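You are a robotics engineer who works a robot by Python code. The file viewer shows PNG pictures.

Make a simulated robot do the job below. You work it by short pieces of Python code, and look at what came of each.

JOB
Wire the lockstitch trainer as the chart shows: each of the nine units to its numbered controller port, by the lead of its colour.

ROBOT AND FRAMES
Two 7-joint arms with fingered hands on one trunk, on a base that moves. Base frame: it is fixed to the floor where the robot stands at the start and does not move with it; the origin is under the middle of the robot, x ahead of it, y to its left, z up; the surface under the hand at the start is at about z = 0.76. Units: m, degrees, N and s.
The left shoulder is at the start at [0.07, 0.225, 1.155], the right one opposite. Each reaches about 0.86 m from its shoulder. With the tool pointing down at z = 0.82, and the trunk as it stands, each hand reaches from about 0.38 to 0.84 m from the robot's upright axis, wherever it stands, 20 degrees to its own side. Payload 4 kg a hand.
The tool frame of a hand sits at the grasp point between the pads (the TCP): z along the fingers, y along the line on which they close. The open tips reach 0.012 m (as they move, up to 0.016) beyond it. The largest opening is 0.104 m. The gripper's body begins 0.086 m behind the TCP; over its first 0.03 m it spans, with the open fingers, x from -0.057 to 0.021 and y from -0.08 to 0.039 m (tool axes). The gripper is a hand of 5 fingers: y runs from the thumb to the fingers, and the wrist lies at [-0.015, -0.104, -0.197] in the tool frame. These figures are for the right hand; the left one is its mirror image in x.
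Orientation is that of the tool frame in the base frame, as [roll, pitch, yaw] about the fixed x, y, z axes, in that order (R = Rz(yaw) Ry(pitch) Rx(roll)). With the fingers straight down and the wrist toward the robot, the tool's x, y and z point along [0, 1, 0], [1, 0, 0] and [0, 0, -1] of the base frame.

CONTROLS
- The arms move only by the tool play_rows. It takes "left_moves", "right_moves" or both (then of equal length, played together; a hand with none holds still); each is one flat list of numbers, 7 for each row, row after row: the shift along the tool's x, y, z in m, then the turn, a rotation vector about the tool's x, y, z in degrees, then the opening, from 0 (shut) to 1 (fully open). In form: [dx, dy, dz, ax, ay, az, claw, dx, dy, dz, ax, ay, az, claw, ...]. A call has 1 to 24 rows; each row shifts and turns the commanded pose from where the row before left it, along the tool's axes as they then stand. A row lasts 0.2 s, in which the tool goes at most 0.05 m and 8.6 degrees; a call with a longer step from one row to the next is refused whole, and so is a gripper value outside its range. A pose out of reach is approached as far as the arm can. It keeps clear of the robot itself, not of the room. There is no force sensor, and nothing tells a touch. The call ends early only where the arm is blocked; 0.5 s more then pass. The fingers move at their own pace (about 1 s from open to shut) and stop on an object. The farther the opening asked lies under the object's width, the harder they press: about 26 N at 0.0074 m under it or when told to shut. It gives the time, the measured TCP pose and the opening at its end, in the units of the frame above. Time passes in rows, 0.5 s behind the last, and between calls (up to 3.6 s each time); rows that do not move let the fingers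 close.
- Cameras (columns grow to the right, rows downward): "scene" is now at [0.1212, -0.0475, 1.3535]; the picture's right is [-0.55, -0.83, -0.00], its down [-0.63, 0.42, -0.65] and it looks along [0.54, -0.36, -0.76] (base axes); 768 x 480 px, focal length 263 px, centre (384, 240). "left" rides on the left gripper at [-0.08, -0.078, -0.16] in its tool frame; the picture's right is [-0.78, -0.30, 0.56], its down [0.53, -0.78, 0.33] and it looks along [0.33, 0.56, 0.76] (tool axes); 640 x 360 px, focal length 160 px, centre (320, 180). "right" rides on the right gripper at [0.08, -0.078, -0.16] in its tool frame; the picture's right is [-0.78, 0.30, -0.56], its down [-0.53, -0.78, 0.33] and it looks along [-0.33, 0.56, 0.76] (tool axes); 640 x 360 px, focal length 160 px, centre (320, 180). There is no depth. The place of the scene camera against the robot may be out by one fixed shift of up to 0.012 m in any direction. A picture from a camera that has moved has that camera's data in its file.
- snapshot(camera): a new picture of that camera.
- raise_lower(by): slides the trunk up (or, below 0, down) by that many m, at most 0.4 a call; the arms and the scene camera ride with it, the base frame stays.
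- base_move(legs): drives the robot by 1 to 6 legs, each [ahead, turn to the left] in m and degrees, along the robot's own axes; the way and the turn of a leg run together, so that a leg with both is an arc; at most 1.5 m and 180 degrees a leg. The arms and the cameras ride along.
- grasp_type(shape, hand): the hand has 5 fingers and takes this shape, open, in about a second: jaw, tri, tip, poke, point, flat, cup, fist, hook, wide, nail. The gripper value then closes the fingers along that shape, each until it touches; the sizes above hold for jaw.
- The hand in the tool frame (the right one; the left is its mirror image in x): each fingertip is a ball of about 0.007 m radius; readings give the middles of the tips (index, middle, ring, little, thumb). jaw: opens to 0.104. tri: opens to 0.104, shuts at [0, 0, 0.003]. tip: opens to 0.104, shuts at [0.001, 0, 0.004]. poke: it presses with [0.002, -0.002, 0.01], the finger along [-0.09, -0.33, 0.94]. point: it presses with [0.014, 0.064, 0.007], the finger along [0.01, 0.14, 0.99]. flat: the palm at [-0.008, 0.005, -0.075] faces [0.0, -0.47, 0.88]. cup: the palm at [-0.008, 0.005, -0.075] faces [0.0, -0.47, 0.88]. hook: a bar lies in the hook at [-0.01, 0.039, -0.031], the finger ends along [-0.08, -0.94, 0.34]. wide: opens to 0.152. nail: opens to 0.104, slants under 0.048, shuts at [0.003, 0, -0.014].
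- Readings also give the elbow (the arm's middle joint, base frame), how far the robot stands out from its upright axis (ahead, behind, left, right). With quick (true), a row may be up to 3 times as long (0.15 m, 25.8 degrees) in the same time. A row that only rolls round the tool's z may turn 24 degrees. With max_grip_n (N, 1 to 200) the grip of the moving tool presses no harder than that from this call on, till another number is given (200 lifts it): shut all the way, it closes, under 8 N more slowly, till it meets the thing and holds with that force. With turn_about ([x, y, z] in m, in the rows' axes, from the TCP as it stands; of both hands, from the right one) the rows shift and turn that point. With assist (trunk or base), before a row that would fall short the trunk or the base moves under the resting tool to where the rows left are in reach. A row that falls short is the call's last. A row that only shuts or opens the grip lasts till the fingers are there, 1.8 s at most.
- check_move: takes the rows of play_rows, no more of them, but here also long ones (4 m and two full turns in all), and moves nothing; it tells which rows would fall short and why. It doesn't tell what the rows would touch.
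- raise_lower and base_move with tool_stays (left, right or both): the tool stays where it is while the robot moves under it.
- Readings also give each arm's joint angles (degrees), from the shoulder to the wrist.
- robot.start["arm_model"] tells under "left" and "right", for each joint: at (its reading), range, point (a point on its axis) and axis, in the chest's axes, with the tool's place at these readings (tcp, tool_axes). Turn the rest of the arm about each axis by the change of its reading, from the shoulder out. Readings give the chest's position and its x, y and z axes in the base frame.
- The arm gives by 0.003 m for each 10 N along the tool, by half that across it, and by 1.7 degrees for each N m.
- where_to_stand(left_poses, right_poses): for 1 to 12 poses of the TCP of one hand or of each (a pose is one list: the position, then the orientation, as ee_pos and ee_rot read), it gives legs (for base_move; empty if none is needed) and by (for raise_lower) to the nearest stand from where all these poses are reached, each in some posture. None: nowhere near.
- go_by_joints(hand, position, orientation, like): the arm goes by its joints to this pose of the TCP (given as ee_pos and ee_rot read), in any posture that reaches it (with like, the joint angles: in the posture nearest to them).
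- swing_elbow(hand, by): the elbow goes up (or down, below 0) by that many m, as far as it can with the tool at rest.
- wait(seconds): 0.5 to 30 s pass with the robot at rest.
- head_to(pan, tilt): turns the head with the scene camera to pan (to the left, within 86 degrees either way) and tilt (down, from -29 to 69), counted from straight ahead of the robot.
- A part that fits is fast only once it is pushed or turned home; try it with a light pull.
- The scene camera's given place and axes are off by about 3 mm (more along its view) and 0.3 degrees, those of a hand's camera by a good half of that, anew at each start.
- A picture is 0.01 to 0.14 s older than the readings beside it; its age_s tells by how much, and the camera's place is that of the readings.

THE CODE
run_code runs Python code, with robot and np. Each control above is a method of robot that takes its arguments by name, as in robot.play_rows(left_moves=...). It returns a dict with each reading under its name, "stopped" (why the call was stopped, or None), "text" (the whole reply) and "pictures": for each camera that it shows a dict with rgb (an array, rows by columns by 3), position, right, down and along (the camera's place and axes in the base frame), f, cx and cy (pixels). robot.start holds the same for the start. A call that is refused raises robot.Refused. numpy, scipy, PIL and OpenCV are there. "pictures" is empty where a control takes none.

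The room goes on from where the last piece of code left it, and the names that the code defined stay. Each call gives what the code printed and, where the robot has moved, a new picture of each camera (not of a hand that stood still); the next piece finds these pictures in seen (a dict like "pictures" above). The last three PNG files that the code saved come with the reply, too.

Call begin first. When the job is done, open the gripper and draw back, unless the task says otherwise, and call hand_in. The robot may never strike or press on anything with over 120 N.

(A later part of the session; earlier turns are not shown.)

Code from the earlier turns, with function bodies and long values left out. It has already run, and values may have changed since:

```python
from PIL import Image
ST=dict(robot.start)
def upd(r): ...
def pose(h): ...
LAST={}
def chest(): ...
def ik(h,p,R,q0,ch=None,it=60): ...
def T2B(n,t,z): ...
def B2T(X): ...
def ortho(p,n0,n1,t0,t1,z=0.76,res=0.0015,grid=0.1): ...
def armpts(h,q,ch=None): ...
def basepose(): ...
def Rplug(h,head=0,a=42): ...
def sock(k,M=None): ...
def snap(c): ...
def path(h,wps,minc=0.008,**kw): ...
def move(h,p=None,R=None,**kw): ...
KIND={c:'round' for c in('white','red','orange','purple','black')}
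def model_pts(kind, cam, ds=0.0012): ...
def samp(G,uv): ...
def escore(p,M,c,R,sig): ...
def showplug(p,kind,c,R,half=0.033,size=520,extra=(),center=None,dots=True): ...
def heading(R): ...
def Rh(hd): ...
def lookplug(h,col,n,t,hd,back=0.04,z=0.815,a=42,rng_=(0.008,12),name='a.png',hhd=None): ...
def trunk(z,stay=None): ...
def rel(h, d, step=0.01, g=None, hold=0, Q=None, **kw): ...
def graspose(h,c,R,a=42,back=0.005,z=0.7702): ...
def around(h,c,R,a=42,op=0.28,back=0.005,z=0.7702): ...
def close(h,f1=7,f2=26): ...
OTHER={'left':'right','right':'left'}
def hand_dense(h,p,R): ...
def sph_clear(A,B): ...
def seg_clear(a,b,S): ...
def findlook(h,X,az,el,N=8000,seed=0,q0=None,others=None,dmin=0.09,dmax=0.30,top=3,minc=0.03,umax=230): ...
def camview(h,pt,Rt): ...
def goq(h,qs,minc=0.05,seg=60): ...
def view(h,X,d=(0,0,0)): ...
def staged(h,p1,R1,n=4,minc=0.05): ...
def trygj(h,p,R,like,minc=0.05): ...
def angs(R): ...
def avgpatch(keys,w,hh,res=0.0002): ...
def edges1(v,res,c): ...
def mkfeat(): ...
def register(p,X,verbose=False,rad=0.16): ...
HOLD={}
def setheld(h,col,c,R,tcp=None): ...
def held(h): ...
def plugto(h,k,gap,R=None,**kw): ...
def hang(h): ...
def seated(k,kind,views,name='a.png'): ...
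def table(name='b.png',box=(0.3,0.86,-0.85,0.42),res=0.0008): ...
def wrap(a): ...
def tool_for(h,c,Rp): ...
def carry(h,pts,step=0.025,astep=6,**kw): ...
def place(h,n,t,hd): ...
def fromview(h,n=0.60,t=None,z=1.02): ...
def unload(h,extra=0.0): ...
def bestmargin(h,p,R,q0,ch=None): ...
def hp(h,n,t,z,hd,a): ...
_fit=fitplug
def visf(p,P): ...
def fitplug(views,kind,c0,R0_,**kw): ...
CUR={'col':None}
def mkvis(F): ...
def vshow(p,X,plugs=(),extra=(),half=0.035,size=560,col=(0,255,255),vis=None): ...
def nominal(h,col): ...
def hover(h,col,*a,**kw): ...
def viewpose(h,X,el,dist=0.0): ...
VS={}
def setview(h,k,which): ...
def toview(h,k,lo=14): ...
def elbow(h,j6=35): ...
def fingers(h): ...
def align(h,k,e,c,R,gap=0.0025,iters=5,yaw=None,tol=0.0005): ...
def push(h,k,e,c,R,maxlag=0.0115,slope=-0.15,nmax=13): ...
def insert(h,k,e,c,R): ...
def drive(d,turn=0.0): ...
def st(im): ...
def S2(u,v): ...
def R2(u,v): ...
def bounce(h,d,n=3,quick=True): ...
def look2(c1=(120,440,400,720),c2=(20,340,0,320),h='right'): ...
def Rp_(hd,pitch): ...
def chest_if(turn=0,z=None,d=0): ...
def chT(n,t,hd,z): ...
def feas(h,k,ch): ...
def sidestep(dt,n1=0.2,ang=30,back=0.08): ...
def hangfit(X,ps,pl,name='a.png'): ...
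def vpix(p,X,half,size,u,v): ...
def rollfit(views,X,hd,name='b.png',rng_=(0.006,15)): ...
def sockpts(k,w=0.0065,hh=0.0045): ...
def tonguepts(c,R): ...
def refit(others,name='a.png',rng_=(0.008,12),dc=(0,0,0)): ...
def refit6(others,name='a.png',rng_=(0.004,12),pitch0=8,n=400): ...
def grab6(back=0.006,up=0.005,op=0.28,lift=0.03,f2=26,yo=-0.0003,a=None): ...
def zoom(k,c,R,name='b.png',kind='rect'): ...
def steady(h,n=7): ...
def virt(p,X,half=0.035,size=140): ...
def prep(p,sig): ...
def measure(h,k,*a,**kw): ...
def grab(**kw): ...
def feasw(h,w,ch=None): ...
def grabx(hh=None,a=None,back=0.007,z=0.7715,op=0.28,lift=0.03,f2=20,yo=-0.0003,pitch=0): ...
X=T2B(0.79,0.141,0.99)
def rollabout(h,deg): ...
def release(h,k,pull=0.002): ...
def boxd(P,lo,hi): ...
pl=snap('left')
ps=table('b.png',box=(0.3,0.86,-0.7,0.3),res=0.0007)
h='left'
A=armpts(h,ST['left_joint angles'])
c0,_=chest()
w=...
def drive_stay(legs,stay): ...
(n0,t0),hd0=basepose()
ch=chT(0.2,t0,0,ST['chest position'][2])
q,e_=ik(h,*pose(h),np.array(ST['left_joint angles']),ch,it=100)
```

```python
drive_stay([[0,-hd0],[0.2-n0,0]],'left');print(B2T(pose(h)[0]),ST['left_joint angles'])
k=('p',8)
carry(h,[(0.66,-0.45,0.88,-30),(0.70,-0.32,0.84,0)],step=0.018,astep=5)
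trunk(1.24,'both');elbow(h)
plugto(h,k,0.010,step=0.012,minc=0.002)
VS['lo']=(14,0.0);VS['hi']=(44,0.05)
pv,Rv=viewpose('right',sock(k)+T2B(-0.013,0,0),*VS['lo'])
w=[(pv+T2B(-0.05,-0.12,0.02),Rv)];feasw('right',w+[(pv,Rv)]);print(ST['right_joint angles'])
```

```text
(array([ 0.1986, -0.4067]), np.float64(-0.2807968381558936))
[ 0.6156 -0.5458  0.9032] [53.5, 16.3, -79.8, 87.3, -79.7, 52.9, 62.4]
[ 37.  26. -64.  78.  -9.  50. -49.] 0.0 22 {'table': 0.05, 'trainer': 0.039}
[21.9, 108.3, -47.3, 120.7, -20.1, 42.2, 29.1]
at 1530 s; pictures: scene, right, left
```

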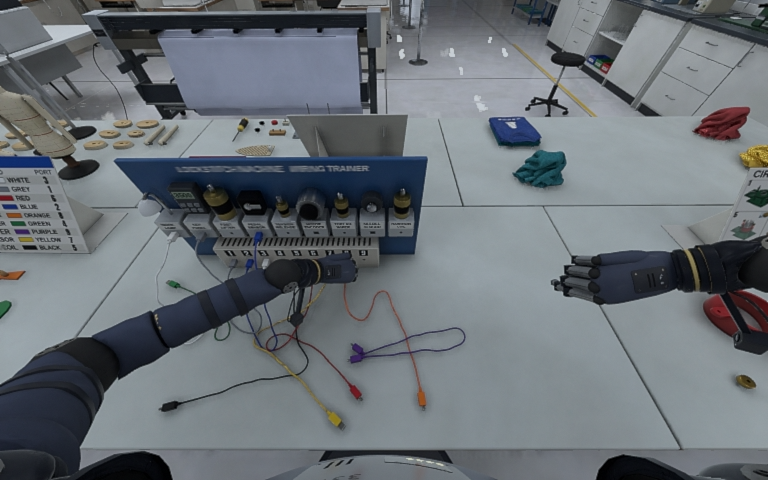

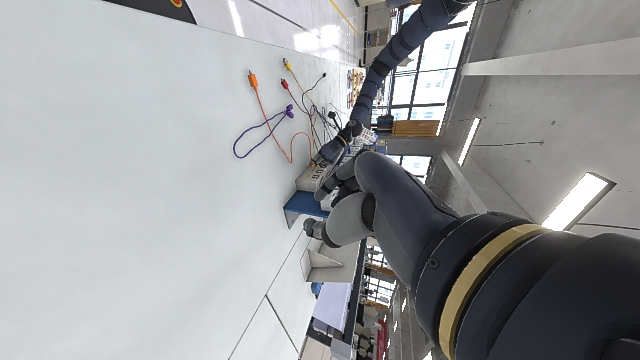

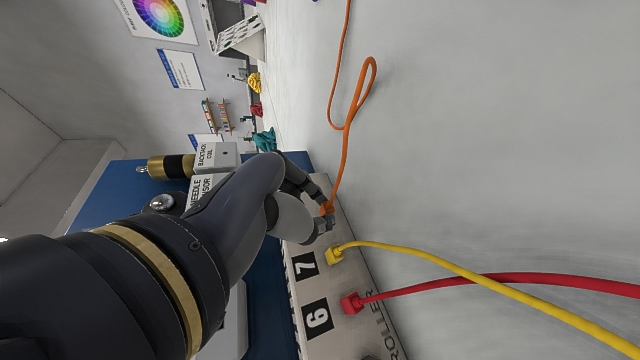

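```python
path('right',w);setview('right',k,'lo');print(ST['right_joint angles'],ST['left_joint angles'])
e,c,R=measure(h,k,name='a.png',both=True,verbose=True);print(ST['left_grip_width'],ST['left_fingertips'][0],ST['left_fingertips'][4])
```

```text
[35.9, 25.2, -62.7, 78.5, -11.0, 50.1, -47.6] [35.1, 43.0, -65.6, 98.1, -133.3, 26.1, 128.1]
reg n 285 med|r| 0.13 shift mm [-0.3  0.4 -0.7] rot [-0.   0.  -0.3]
reg n 281 med|r| 0.13 shift mm [-0.6 -0.4  0. ] rot [-0.  -0.  -0.7]
reg n 130 med|r| 0.10 shift mm [ 0.7 -0.4 -0.6] rot [-0.3  0.4  0.1]
orange ('p', 8) tip [-11.1   0.4  -1.7] ypr [0.  2.2 4.2] hand [-0.3  0.3 -0. ] tool [1.  0.2 8.7] j6 26.0
0.0109 [-0.0015, 0.0107, 0.0043] [-0.0005, -0.0143, 0.0033]
at 1536 s; pictures: scene, right, a.png
```

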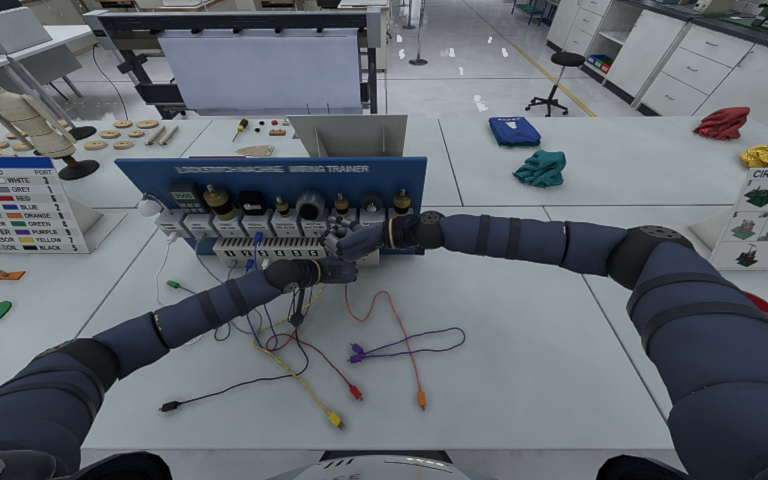

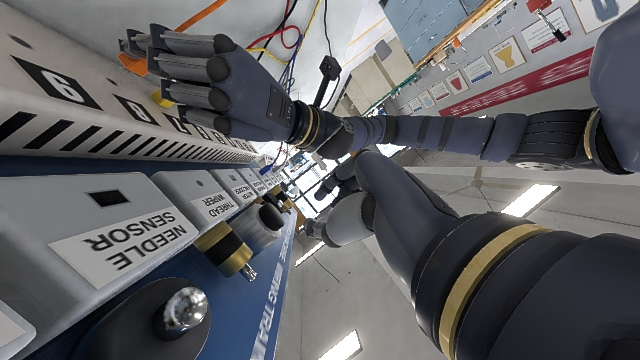

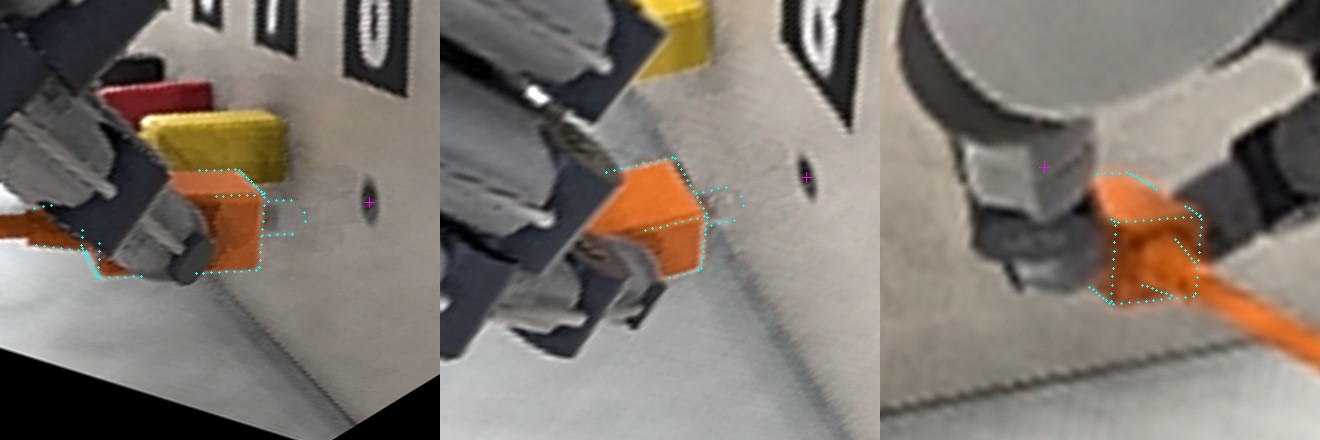

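```python
def doinsert(h,k,e,c,R,gap=0.003,tol=0.0009):
    kind=KIND[HOLD[h][0]]
    e,c,R=align(h,k,e,c,R,gap=gap,iters=4)
    zoom(k,c,R,'a.png',kind=kind)
    if max(abs(e[1]),abs(e[2]))>tol or np.abs(angs(R)[:2]).max()>4.5: print('not aligned');return e,c,R,False
    e,c,R,ok=push(h,k,e,c,R);print('home' if ok else 'NOT home',ST[h+'_grip_width'],ST[h+'_fingertips'][0],ST[h+'_fingertips'][4])
    if ok: release(h,k)
    return e,c,R,ok
elbow(h)
e,c,R=measure(h,k,name=None,both=True)
e,c,R,ok=doinsert(h,k,e,c,R)
```

```text
elbow left [15.1, 29.1, -33.5, 98.2, -129.6, 43.4, 101.6] 0.9591
orange ('p', 8) tip [-11.1   0.9  -1.4] ypr [1.6 1.6 2.6] hand [-0.1  0.2  0.1] tool [ 0.9 -0.1  8.8] j6 43.4
orange ('p', 8) tip [-3.1  0.   0.1] ypr [-1.9 -0.1  1.4] hand [-1.7 -1.2  0. ] tool [0.9 0.5 8.7] j6 42.0
  cmd 2.5 depth 1.3 rear [ 0.1 -0.6] [-0.8 -1.6  0.9]
  cmd 5.5 depth 2.2 rear [-0.  -0.2] [-0.3 -1.2  1.1]
  cmd 8.5 depth 3.4 rear [-0.3 -1.2] [ 0.  -2.6  1.5]
  cmd 11.5 depth 4.6 rear [-1.3 -0.2] [ 0.3 -1.5  1. ]
  cmd 14.5 depth 8.4 rear [-0.8 -0.3] [ 0.3 -1.9  0.1]
  cmd 17.5 depth 9.5 rear [-0.9 -0.1] [ 0.4 -1.6 -0. ]
  cmd 20.5 depth 9.8 rear [-0.8 -0. ] [ 0.8 -1.2  0.1]
home 0.0107 [-0.0015, 0.0107, 0.0043] [-0.0017, -0.0122, 0.0016]
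orange ('p', 8) tip [9.7 0.1 0.5] ypr [ 0.4 -0.5  1.2] hand [-1.9 -1.4  0. ] tool [ 0.9 -0.5  6.9] j6 42.0
('p', 8) seated: gap mm -0.2 [0.8 0.1] [-1.3 -0.3  7. ]
at 1555 s; pictures: scene, right, left, a.png, b.png, c.png
```

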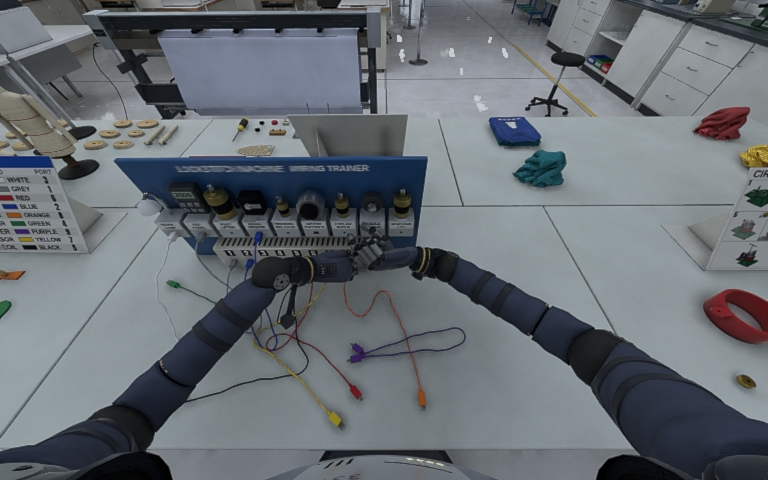

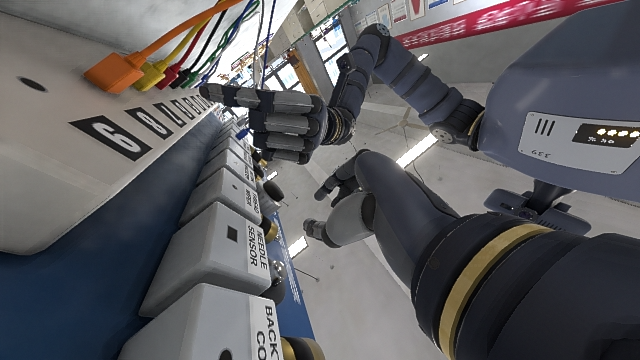

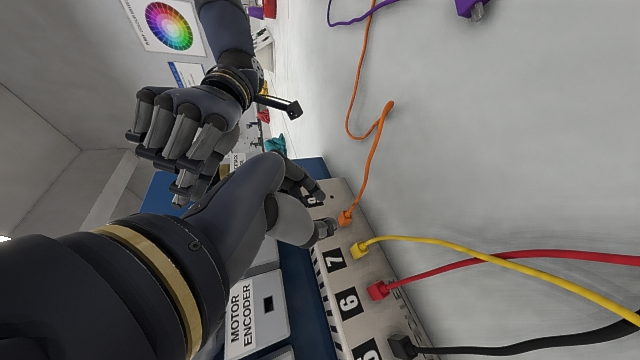

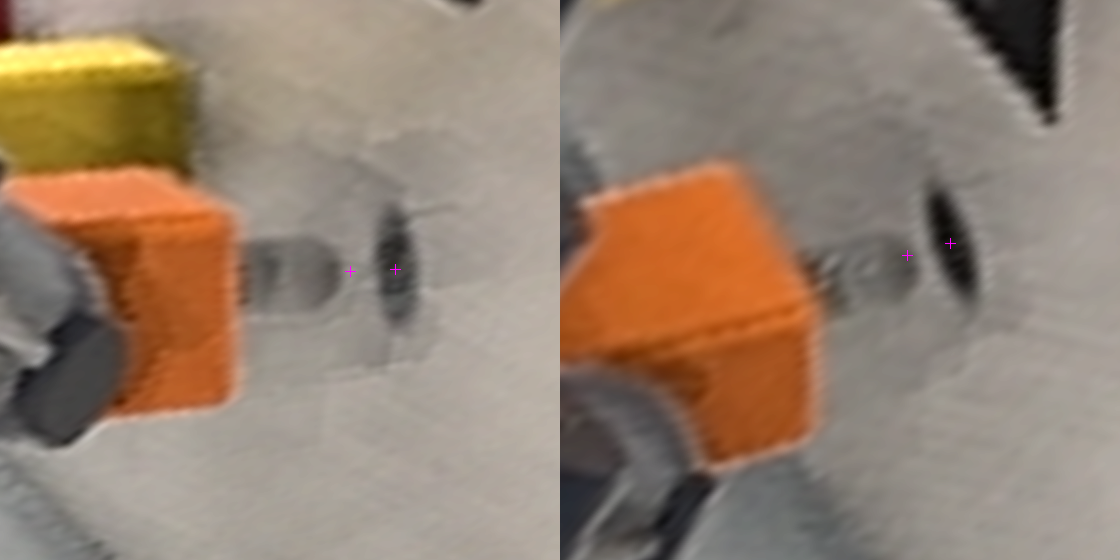

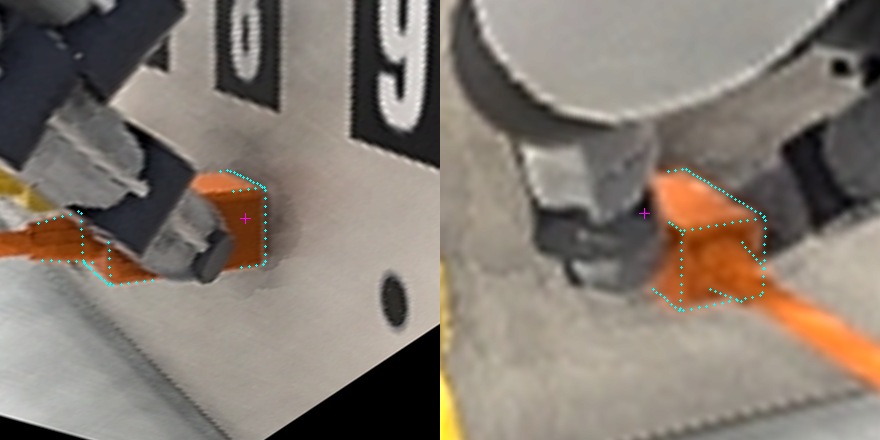

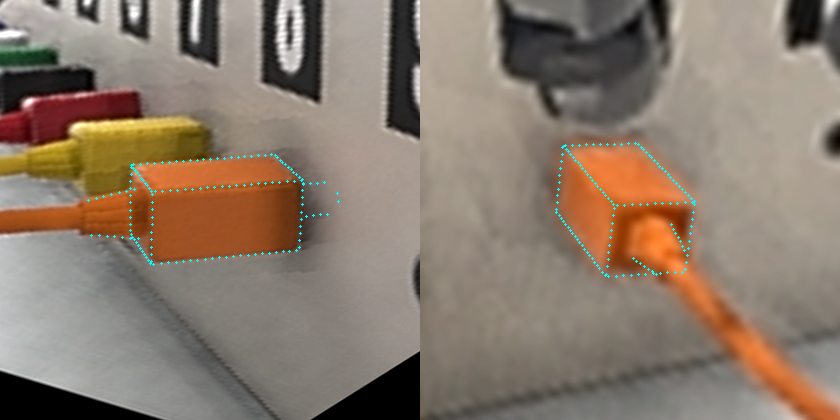

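```python
move('right',pose('right')[0]+T2B(-0.05,-0.15,0.0))
move('right',T2B(0.62,-0.72,0.98),Rplug('right',15,45))
path(h,[hp(h,0.62,-0.30,0.90,10,42)],g=0.28)
w=[hp(h,0.575,-0.33,0.82,25,42)];feasw(h,w);path(h,w)
pl=snap('left');ps=snap('scene');X=T2B(0.535,-0.338,0.766)
Image.fromarray(np.hstack([vshow(pl,X,half=0.05,size=600),vshow(ps,X,half=0.05,size=600)])).save('a.png')
Image.fromarray(ortho(pl,0.47,0.60,-0.42,-0.28,0.7664,0.0002,0.02)).save('b.png');print(ST['left_joint angles'])
```

```text
[ -36.  -21.   -9.  128. -162.   48.   79.] 0.041 2 {}
UNSAFE left [ -36.  -21.   -9.  128. -162.   48.   79.] e 0.0414 m 2 {'table': 0.076}
Traceback (most recent call last):
  File "code224", line 5, in <module>
    w=[hp(h,0.575,-0.33,0.82,25,42)];feasw(h,w);path(h,w)
                                                ~~~~^^^^^
  File "code31", line 29, in path
    print('UNSAFE',h,np.round(q),'e %.4f m %.0f'%(e,m),{k:round(float(v),3) for k,v in res.items() if v<0.1});raise Short()
                                                                                                              ^^^^^^^^^^^^^
Short
at 1561 s; pictures: scene, right, left
```

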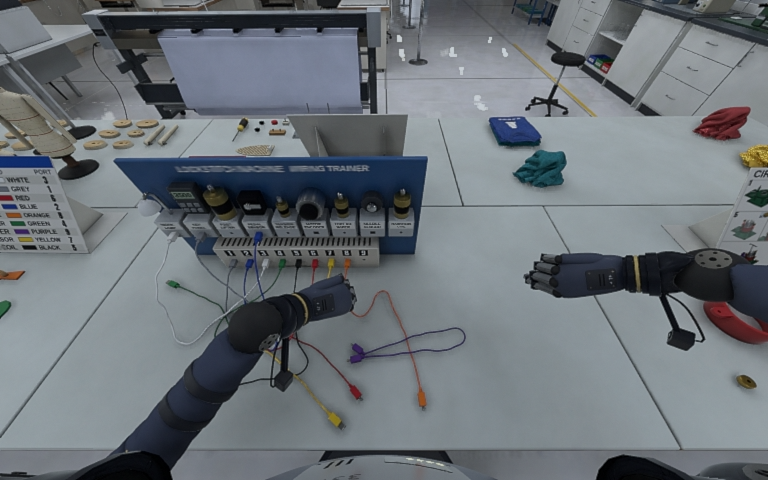

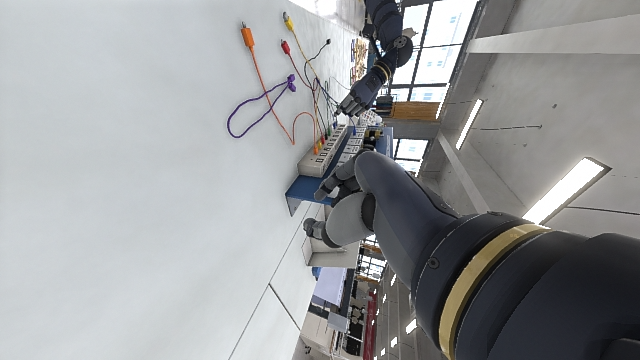

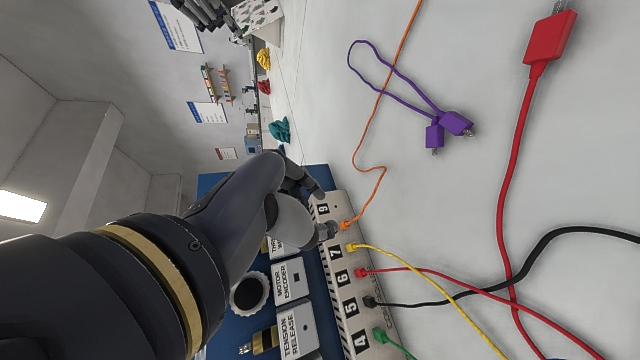

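```python
pl=snap('left');ps=snap('scene');CUR['col']='purple'
fits=[]
for n_,t_,hd in[(0.545,-0.338,60),(0.521,-0.336,102)]:
    c0=T2B(n_,t_,0.7664);c,R=_fit([virt(pl,c0,0.04,110)],'round',c0,Rh(hd),rng_=(0.008,14),n=400);print(B2T(c),heading(R));fits.append(('round',c,R))
X=T2B(0.535,-0.338,0.766)
Image.fromarray(np.hstack([vshow(pl,X,fits,half=0.05,size=600),vshow(ps,X,fits,half=0.05,size=600)])).save('a.png')
```

```text
[ 0.5427 -0.3397  0.7664] 55.7118295142061
[ 0.5193 -0.3368  0.7664] 101.3920007958888
at 1561 s; pictures: a.png
```

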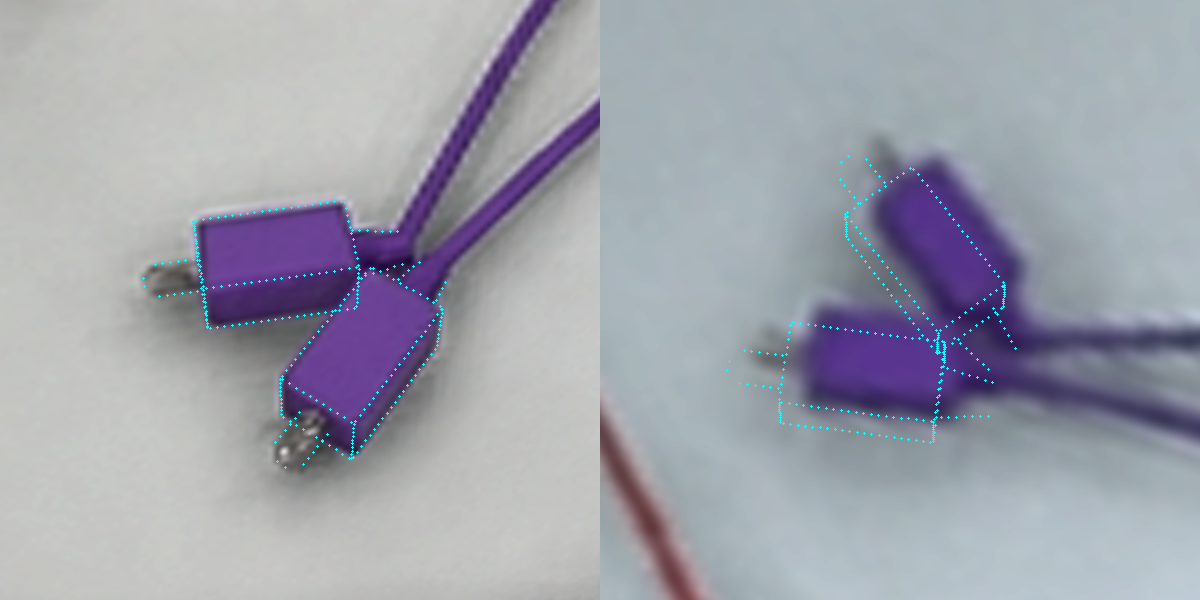

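```python
move('left',*hp('left',0.60,-0.12,0.98,-15,45))
h='right'
path(h,[hp(h,0.56,-0.45,0.92,50,35)],g=0.21)
hover(h,'purple',0.5427,-0.3397,56,fwd=0.025,a=35,rng_=(0.004,6));Image.open('a.png').save('b.png')
grabx(back=-0.004,op=0.2,f2=12,lift=0.012)
```

```text
purple at [ 0.5436 -0.3396  0.7664] heading 56.9 q [36.7, 23.0, -71.8, 100.4, -101.8, 56.1, 79.0]
around err mm [ 1.2 -1.3  1.2] [33.1, 24.7, -72.7, 96.8, -100.5, 53.4, 71.5]
closed 0.0115 0.0117 [0.0003, 0.012, 0.0045] [0.0001, -0.0128, 0.0013]
w 0.012
at 1573 s; pictures: scene, right, left, b.png, a.png
```

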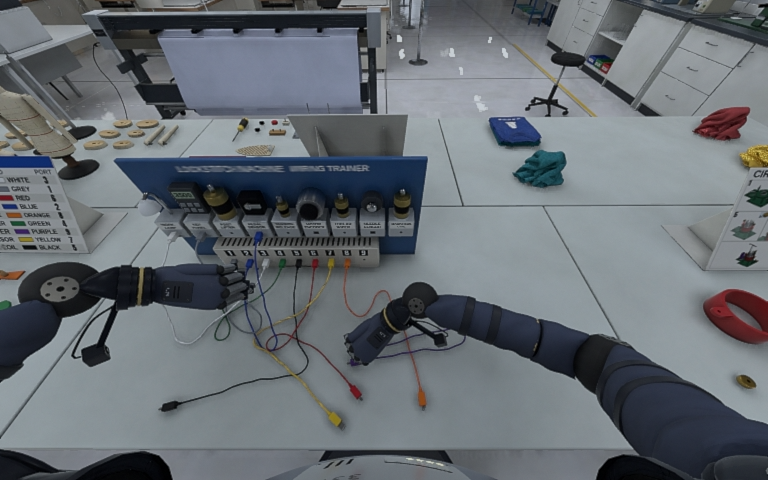

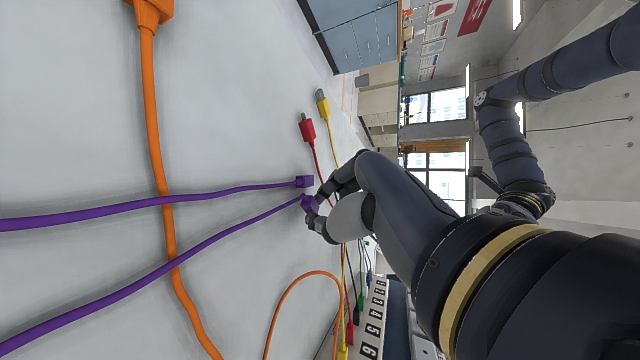

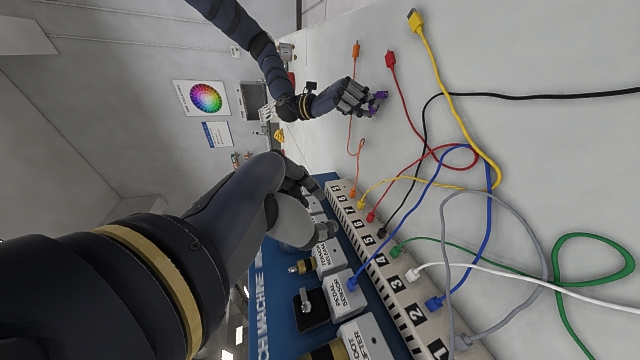

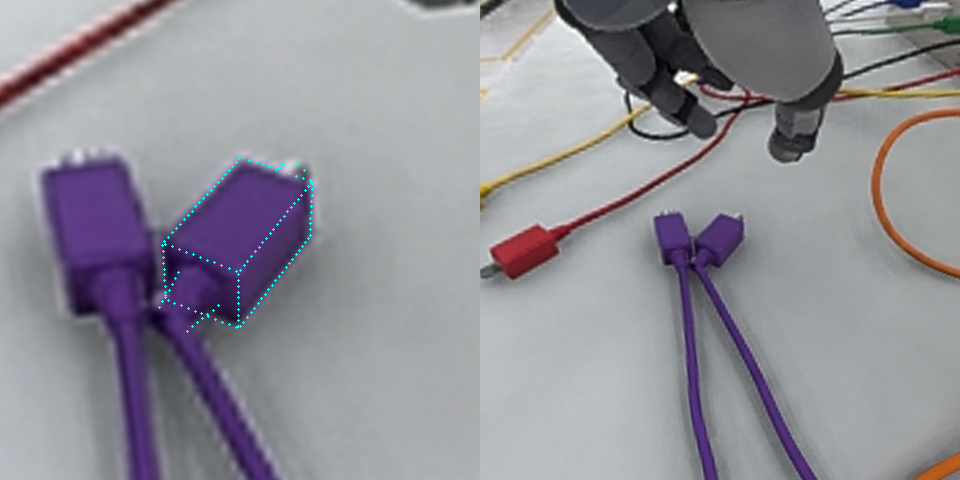

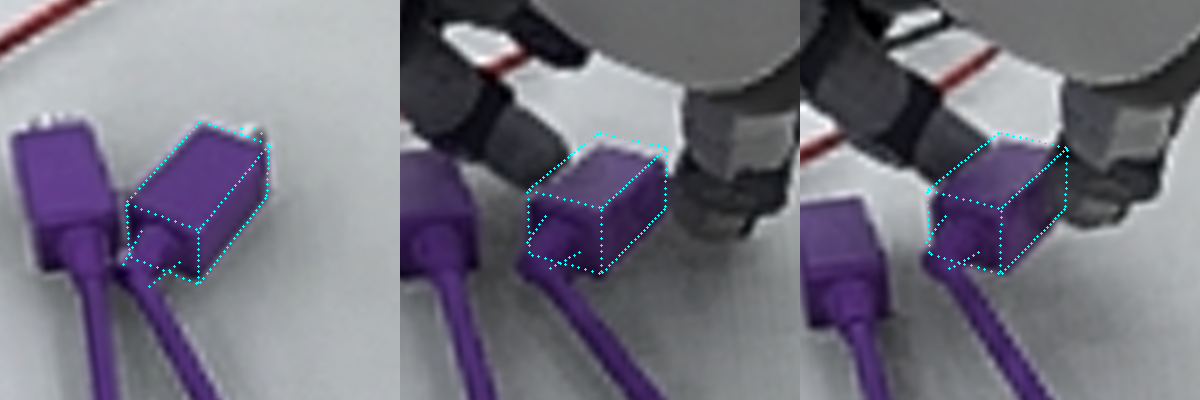

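```python
place(h,0.588,-0.345,60)
hover(h,'purple',0.588,-0.345,60,fwd=0.025,via=False,rng_=(0.01,25));Image.open('a.png').save('b.png')
```

```text
purple at [ 0.5862 -0.3461  0.7664] heading 57.6 q [38.1, 22.4, -68.8, 91.6, -90.5, 56.1, 60.1]
at 1581 s; pictures: scene, right, a.png, b.png
```

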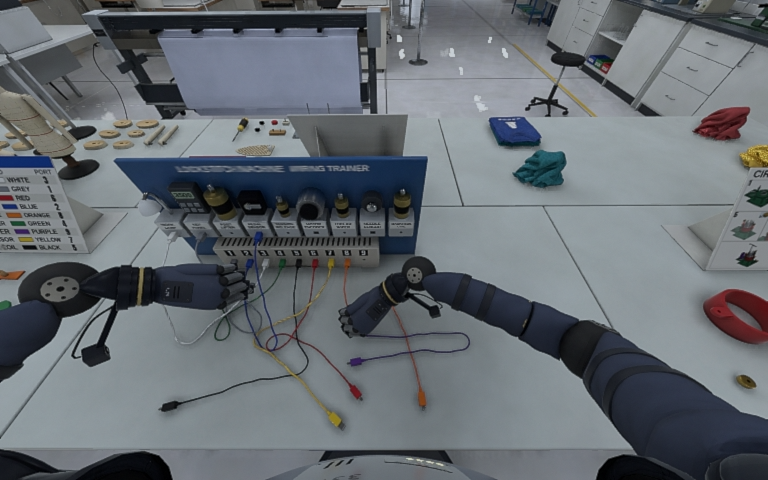

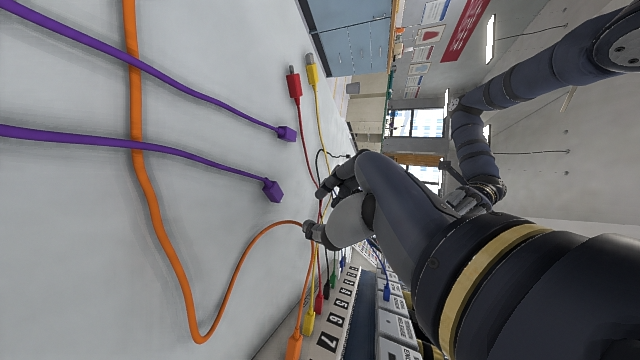

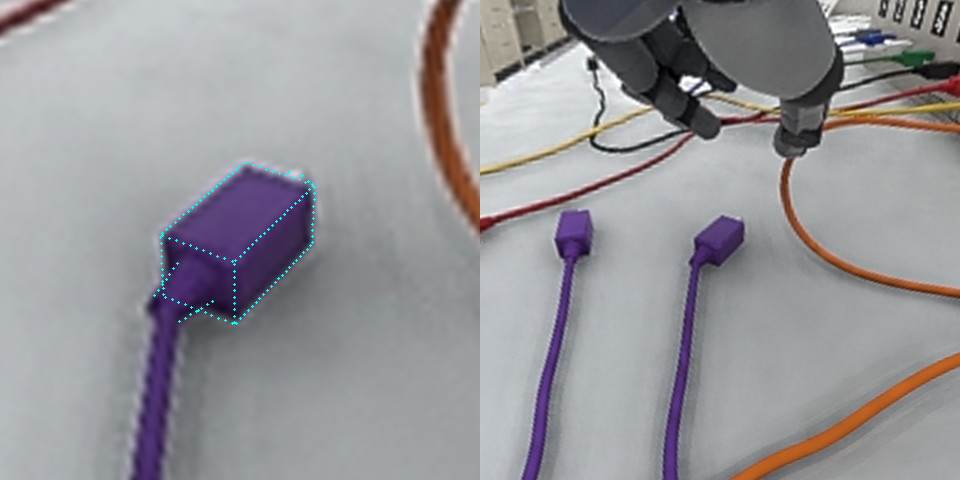

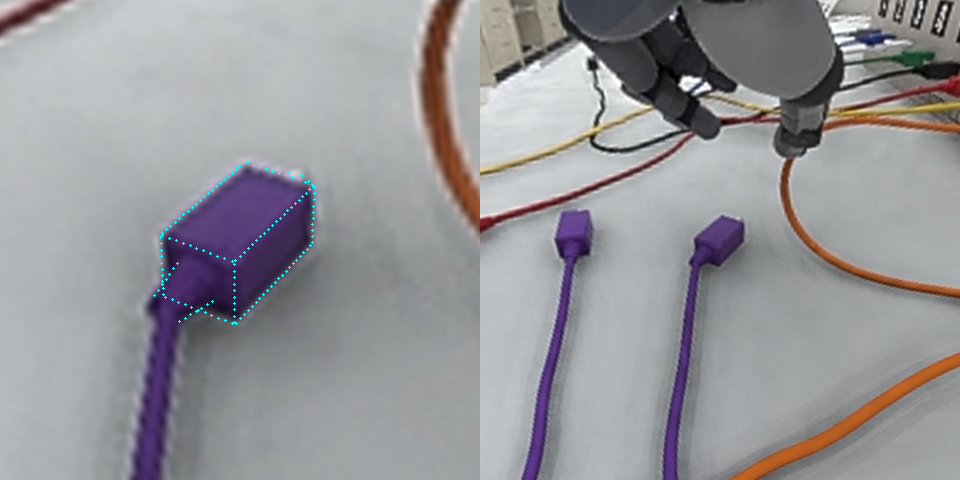

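```python
grabx(back=0.0065,f2=20);Image.open('a.png').save('c.png')
k=('p',9)
carry(h,[(0.62,-0.35,0.84,35),(0.70,-0.347,0.835,0)],step=0.018,astep=5);elbow(h)
plugto(h,k,0.010,step=0.012,minc=0.002)
VS['lo']=(25,0.015);VS['hi']=(50,0.06)
pv,Rv=viewpose('left',sock(k)+T2B(-0.013,0,0),*VS['hi'])
w=[(pv+T2B(-0.07,0.08,0.02),Rv)];feasw('left',w+[(pv,Rv),viewpose('left',sock(k)+T2B(-0.013,0,0),*VS['lo'])])
path('left',w);setview('left',k,'hi');print(ST['right_joint angles'],ST['left_joint angles'])
e,c,R=measure(h,k,name='a.png',both=True,verbose=True);print(ST['right_grip_width'],ST['right_fingertips'][0],ST['right_fingertips'][4])
```

```text
around err mm [0.8 0.  0.3] [32.4, 26.7, -69.1, 92.0, -91.6, 51.2, 55.8]
closed 0.0125 0.0119 [0.001, 0.0097, 0.0036] [-0.0003, -0.0144, 0.0016]
w 0.01
[ 16.  27. -17.  89. -54.  71. -12.] 0.0 16 {'trainer': 0.044, 'enc': 0.026, 'w4': 0.029}
[27.1, 12.0, -53.3, 88.1, -154.8, 42.2, 127.8] [27.9, 33.8, -30.7, 106.8, -79.8, 61.4, 18.7]
reg n 184 med|r| 0.13 shift mm [ 0.4 -0.1  1.3] rot [ 0.5 -0.6  0.8]
reg n 202 med|r| 0.12 shift mm [-0.2  0.5 -0.3] rot [-0.9 -1.2  0.5]
reg n 39 med|r| 0.25 shift mm [ 0.4 -0.7 -0.3] rot [ 0.2 -0.1 -0.5]
purple ('p', 9) tip [-7.6 -2.  -1.2] ypr [-3.7  1.8 -1.1] hand [-0.2  0.2 -0.1] tool [-2.3 -1.   8.5] j6 42.2
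0.0115 [0.0001, 0.0101, 0.0041] [0.0001, -0.0138, 0.0027]
at 1597 s; pictures: scene, right, left, c.png, a.png
```

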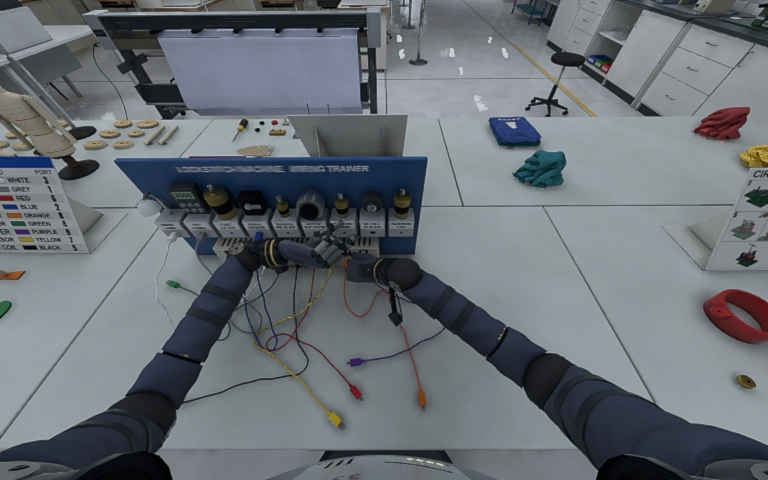

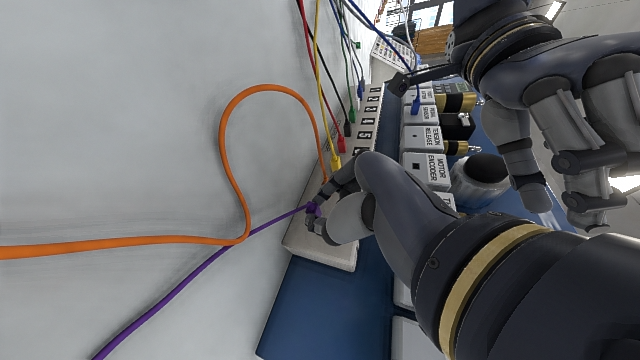

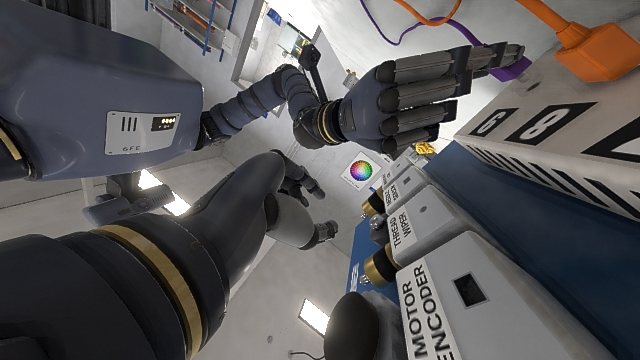

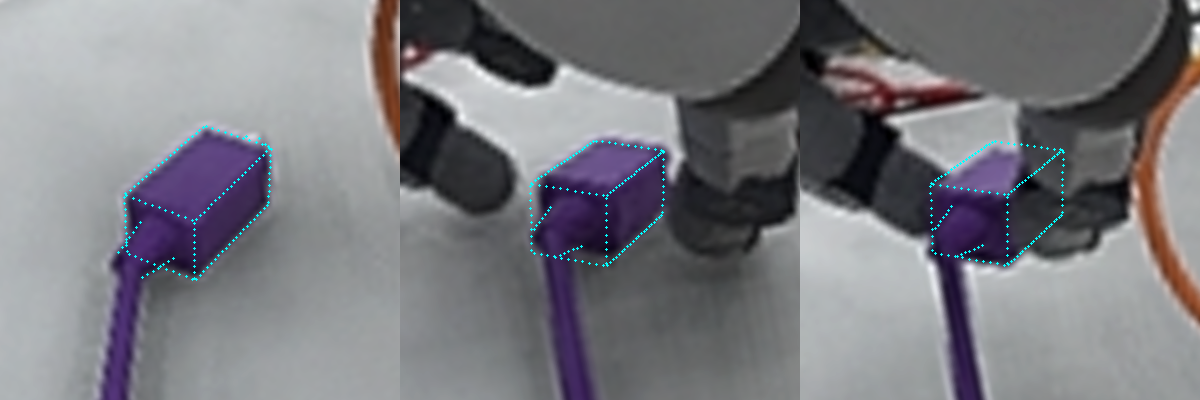

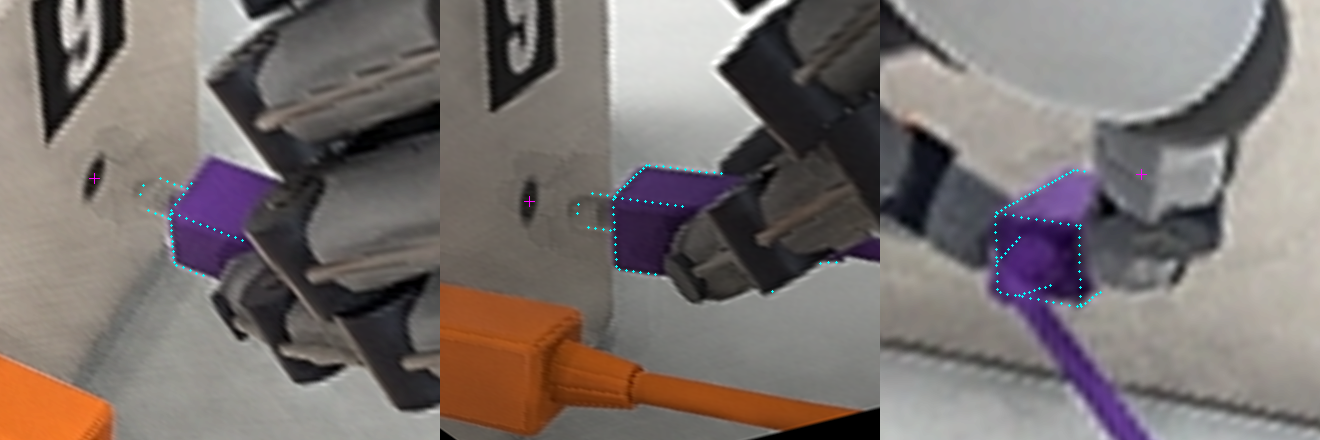

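```python
e,c,R,ok=doinsert(h,k,e,c,R)
```

```text
purple ('p', 9) tip [-3.7 -0.  -1.2] ypr [-1.   0.7 -0.8] hand [ 3.5 -1.2 -0.4] tool [-3.1 -1.3  7.2] j6 39.4
purple ('p', 9) tip [-3.2  0.3 -0.2] ypr [ 1.6  0.1 -0.4] hand [ 3.4 -1.3 -0.4] tool [-2.9  0.2  7.7] j6 39.5
  cmd 2.5 depth 0.7 rear [ 0.8 -0.7] [-0.  -2.1  0.5]
  cmd 4.0 depth 2.4 rear [-0.7 -1.2] [-0.1 -1.5 -0.5]
  cmd 7.0 depth 2.9 rear [ 1.  -1.1] [-0.8 -2.4 -0.6]
  cmd 10.0 depth 4.3 rear [ 0.5 -1.1] [-0.6 -1.8 -0.1]
  cmd 13.0 depth 5.1 rear [ 0.9 -0.9] [-1.9 -1.6  1.3]
  cmd 16.0 depth 9.2 rear [ 0.1 -0.6] [-1.2 -0.9  1. ]
  cmd 19.0 depth 9.7 rear [-0.2 -0.7] [-1.  -1.   1.4]
home 0.0098 [0.0019, 0.0094, 0.0041] [0.0011, -0.0133, 0.0019]
purple ('p', 9) tip [ 9.5 -0.8 -0.2] ypr [-0.8  0.3 -0.1] hand [ 3.6 -1.4 -0.3] tool [-0.6 -2.5  7. ] j6 38.7
('p', 9) seated: gap mm -0.6 [-0.4  0. ] [ 1.2 -0.1  1.2]
at 1612 s; pictures: scene, right, a.png, b.png, c.png
```

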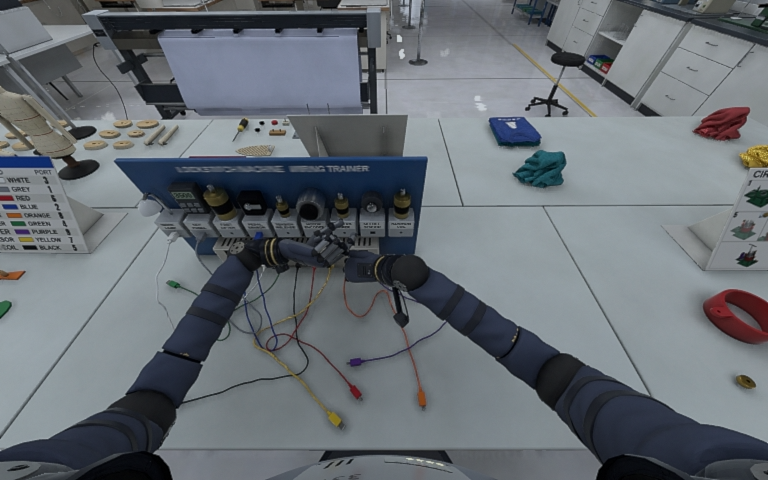

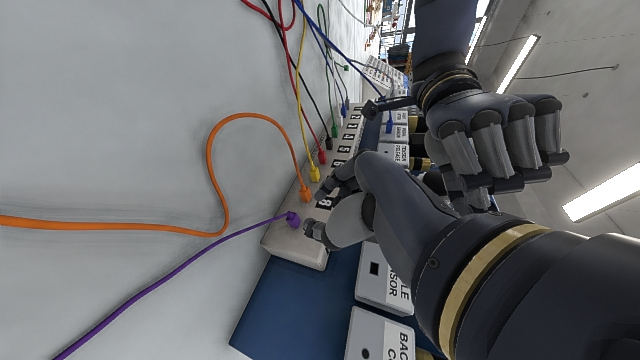

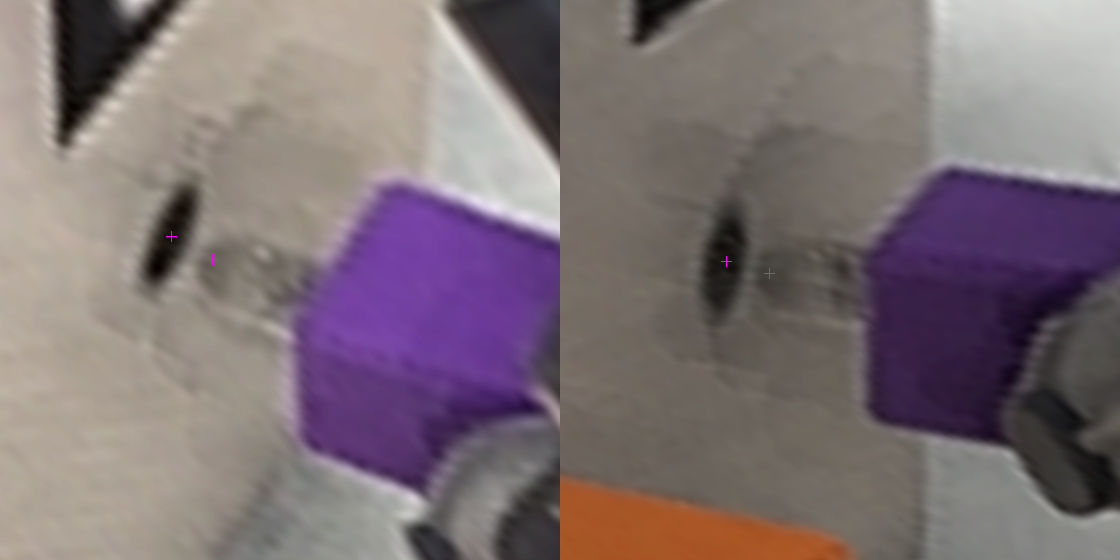

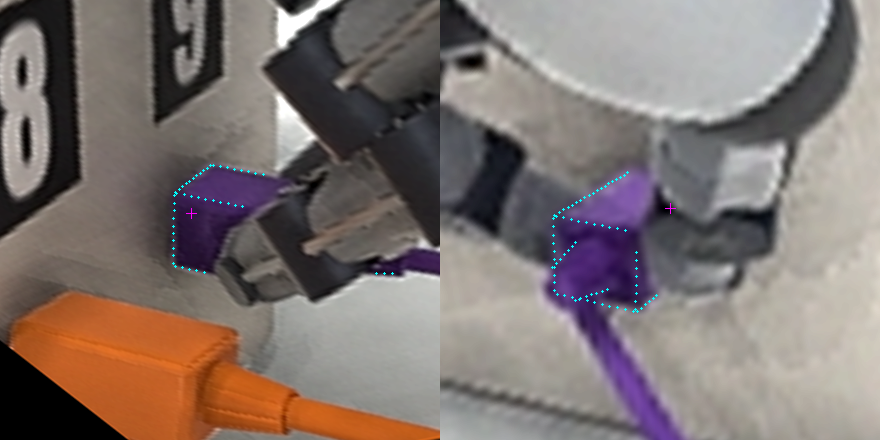

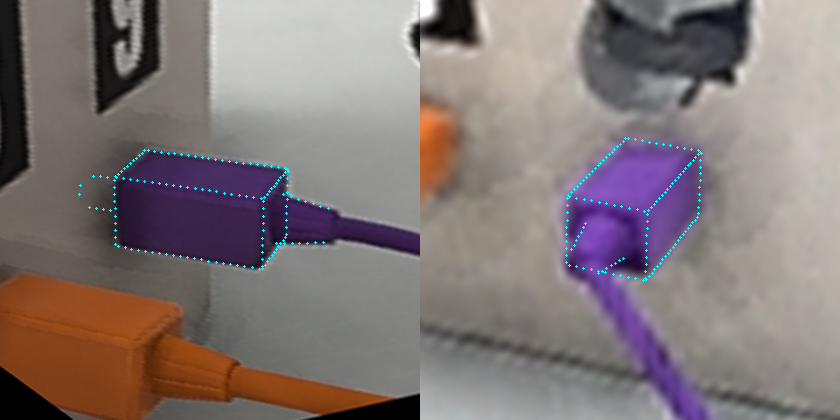

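```python
move('left',pose('left')[0]+T2B(-0.05,0.02,0.1))
move('left',pose('left')[0]+T2B(-0.02,0.12,0.0))
path(h,[hp(h,0.64,-0.37,0.90,20,42),hp(h,0.54,-0.35,0.90,80,42)])
hover(h,'purple',0.519,-0.337,101,fwd=0.025,rng_=(0.01,15));Image.open('a.png').save('b.png')
```

```text
purple at [ 0.5125 -0.3394  0.7664] heading 98.9 q [43.4, 12.5, -75.1, 82.4, -80.8, 83.3, 33.7]
at 1619 s; pictures: scene, right, left, a.png, b.png
```

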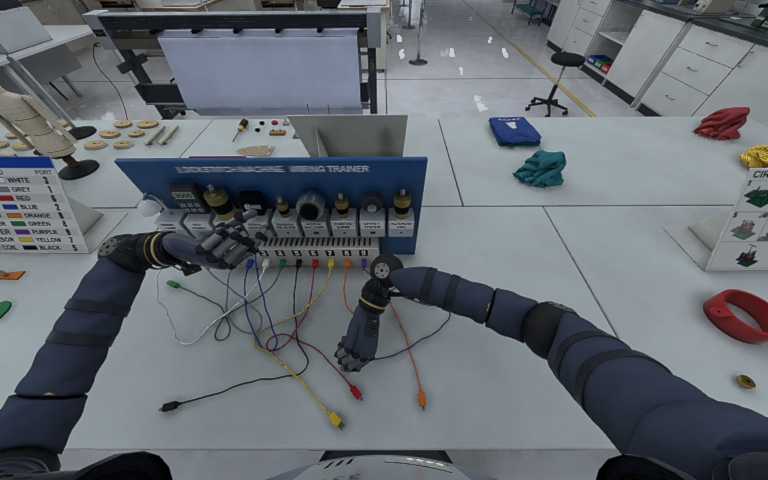

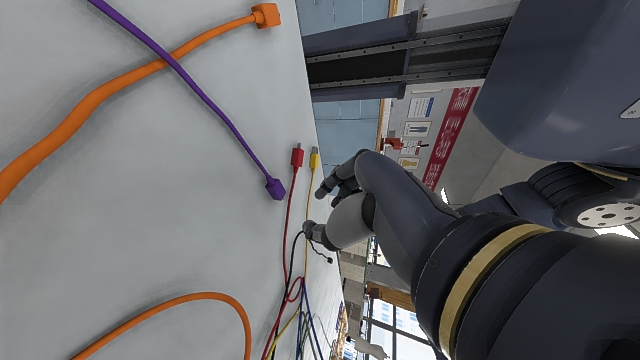

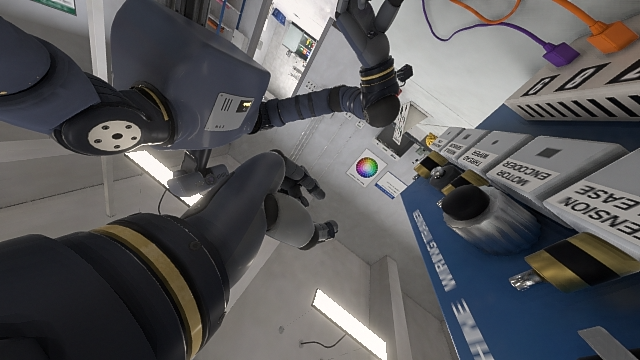

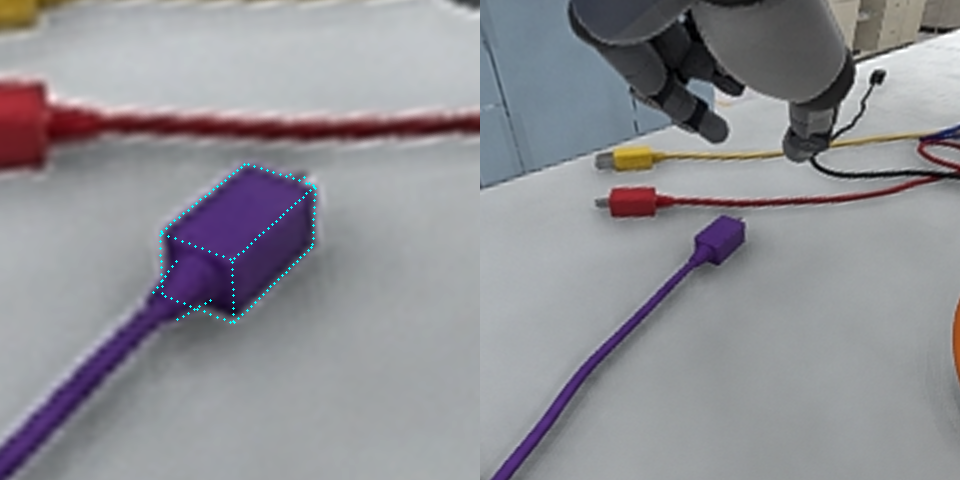

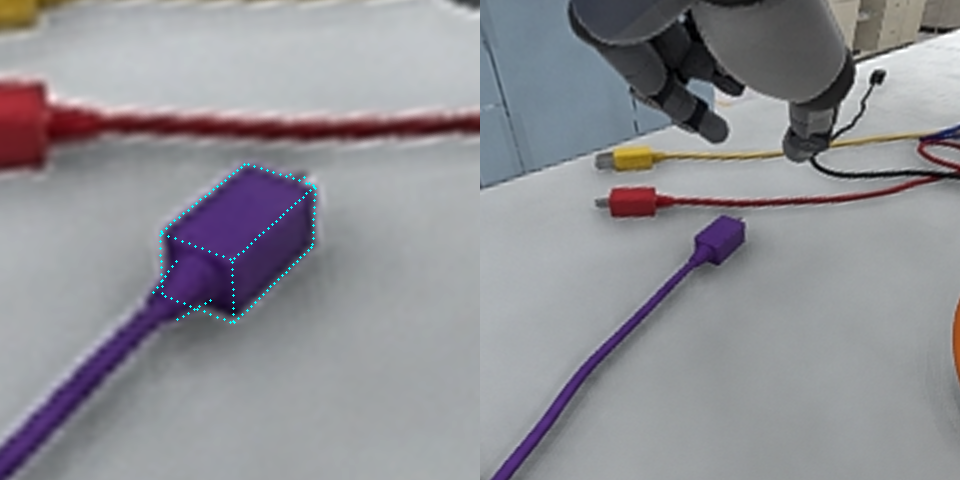

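```python
grabx(back=0.0065,f2=20);Image.open('a.png').save('c.png')
k=('u',7)
def present(h,k,lo=(16,0.0),hi=(44,0.05),gap=0.011,name='a.png',**kw):
    o=OTHER[h];sg=1 if o=='left' else -1
    elbow(h);plugto(h,k,gap,step=0.012,minc=0.002)
    VS['lo']=lo;VS['hi']=hi
    pv,Rv=viewpose(o,sock(k)+T2B(-0.013,0,0),*lo)
    path(o,[(pv+T2B(-0.06,sg*0.08,0.03),Rv)]);setview(o,k,'lo');print(ST['left_joint angles'],ST['right_joint angles'])
    r=measure(h,k,name=name,both=True,verbose=True,**kw);print(ST[h+'_grip_width'],ST[h+'_fingertips'][0],ST[h+'_fingertips'][4])
    V=LAST['m'][0];Xq=sock(k)+T2B(-0.03,0,0.04)
    Image.fromarray(np.hstack([vshow(p,Xq,half=0.075,size=560) for p in V[:2]])).save('b.png')
    return r
carry(h,[(0.56,-0.35,0.85,70),(0.64,-0.33,0.91,25),(0.70,-0.303,0.925,0)],step=0.018,astep=5)
e,c,R=present(h,k)
```

```text
around err mm [ 0.5 -1.7  0.4] [40.1, 16.7, -75.6, 80.3, -82.1, 80.8, 27.8]
closed 0.0109 0.008 [0.0016, 0.0103, 0.0046] [0.0003, -0.0132, 0.0017]
w 0.008
[18.9, 32.7, -9.4, 93.8, -42.0, 71.9, -3.1] [37.4, 7.3, -54.3, 98.5, -155.5, 60.6, 137.9]
reg n 67 med|r| 0.19 shift mm [-0.1 -0.3  0.7] rot [-0.6 -0.2  0.2]
reg n 64 med|r| 0.13 shift mm [-0.7 -0.4  0.7] rot [-0.  -0.4 -0.1]
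reg n 296 med|r| 0.12 shift mm [-0.5  0.3 -0.6] rot [0.1 0.  0.3]
purple ('u', 7) tip [-10.8  -2.4   0.3] ypr [-1.   0.3  0.9] hand [-0.   0.1 -0.1] tool [-1.8 -1.9 10.8] j6 60.5
0.0091 [0.0016, 0.011, 0.0037] [0.0016, -0.0137, 0.004]
at 1634 s; pictures: scene, right, left, c.png, a.png, b.png
```

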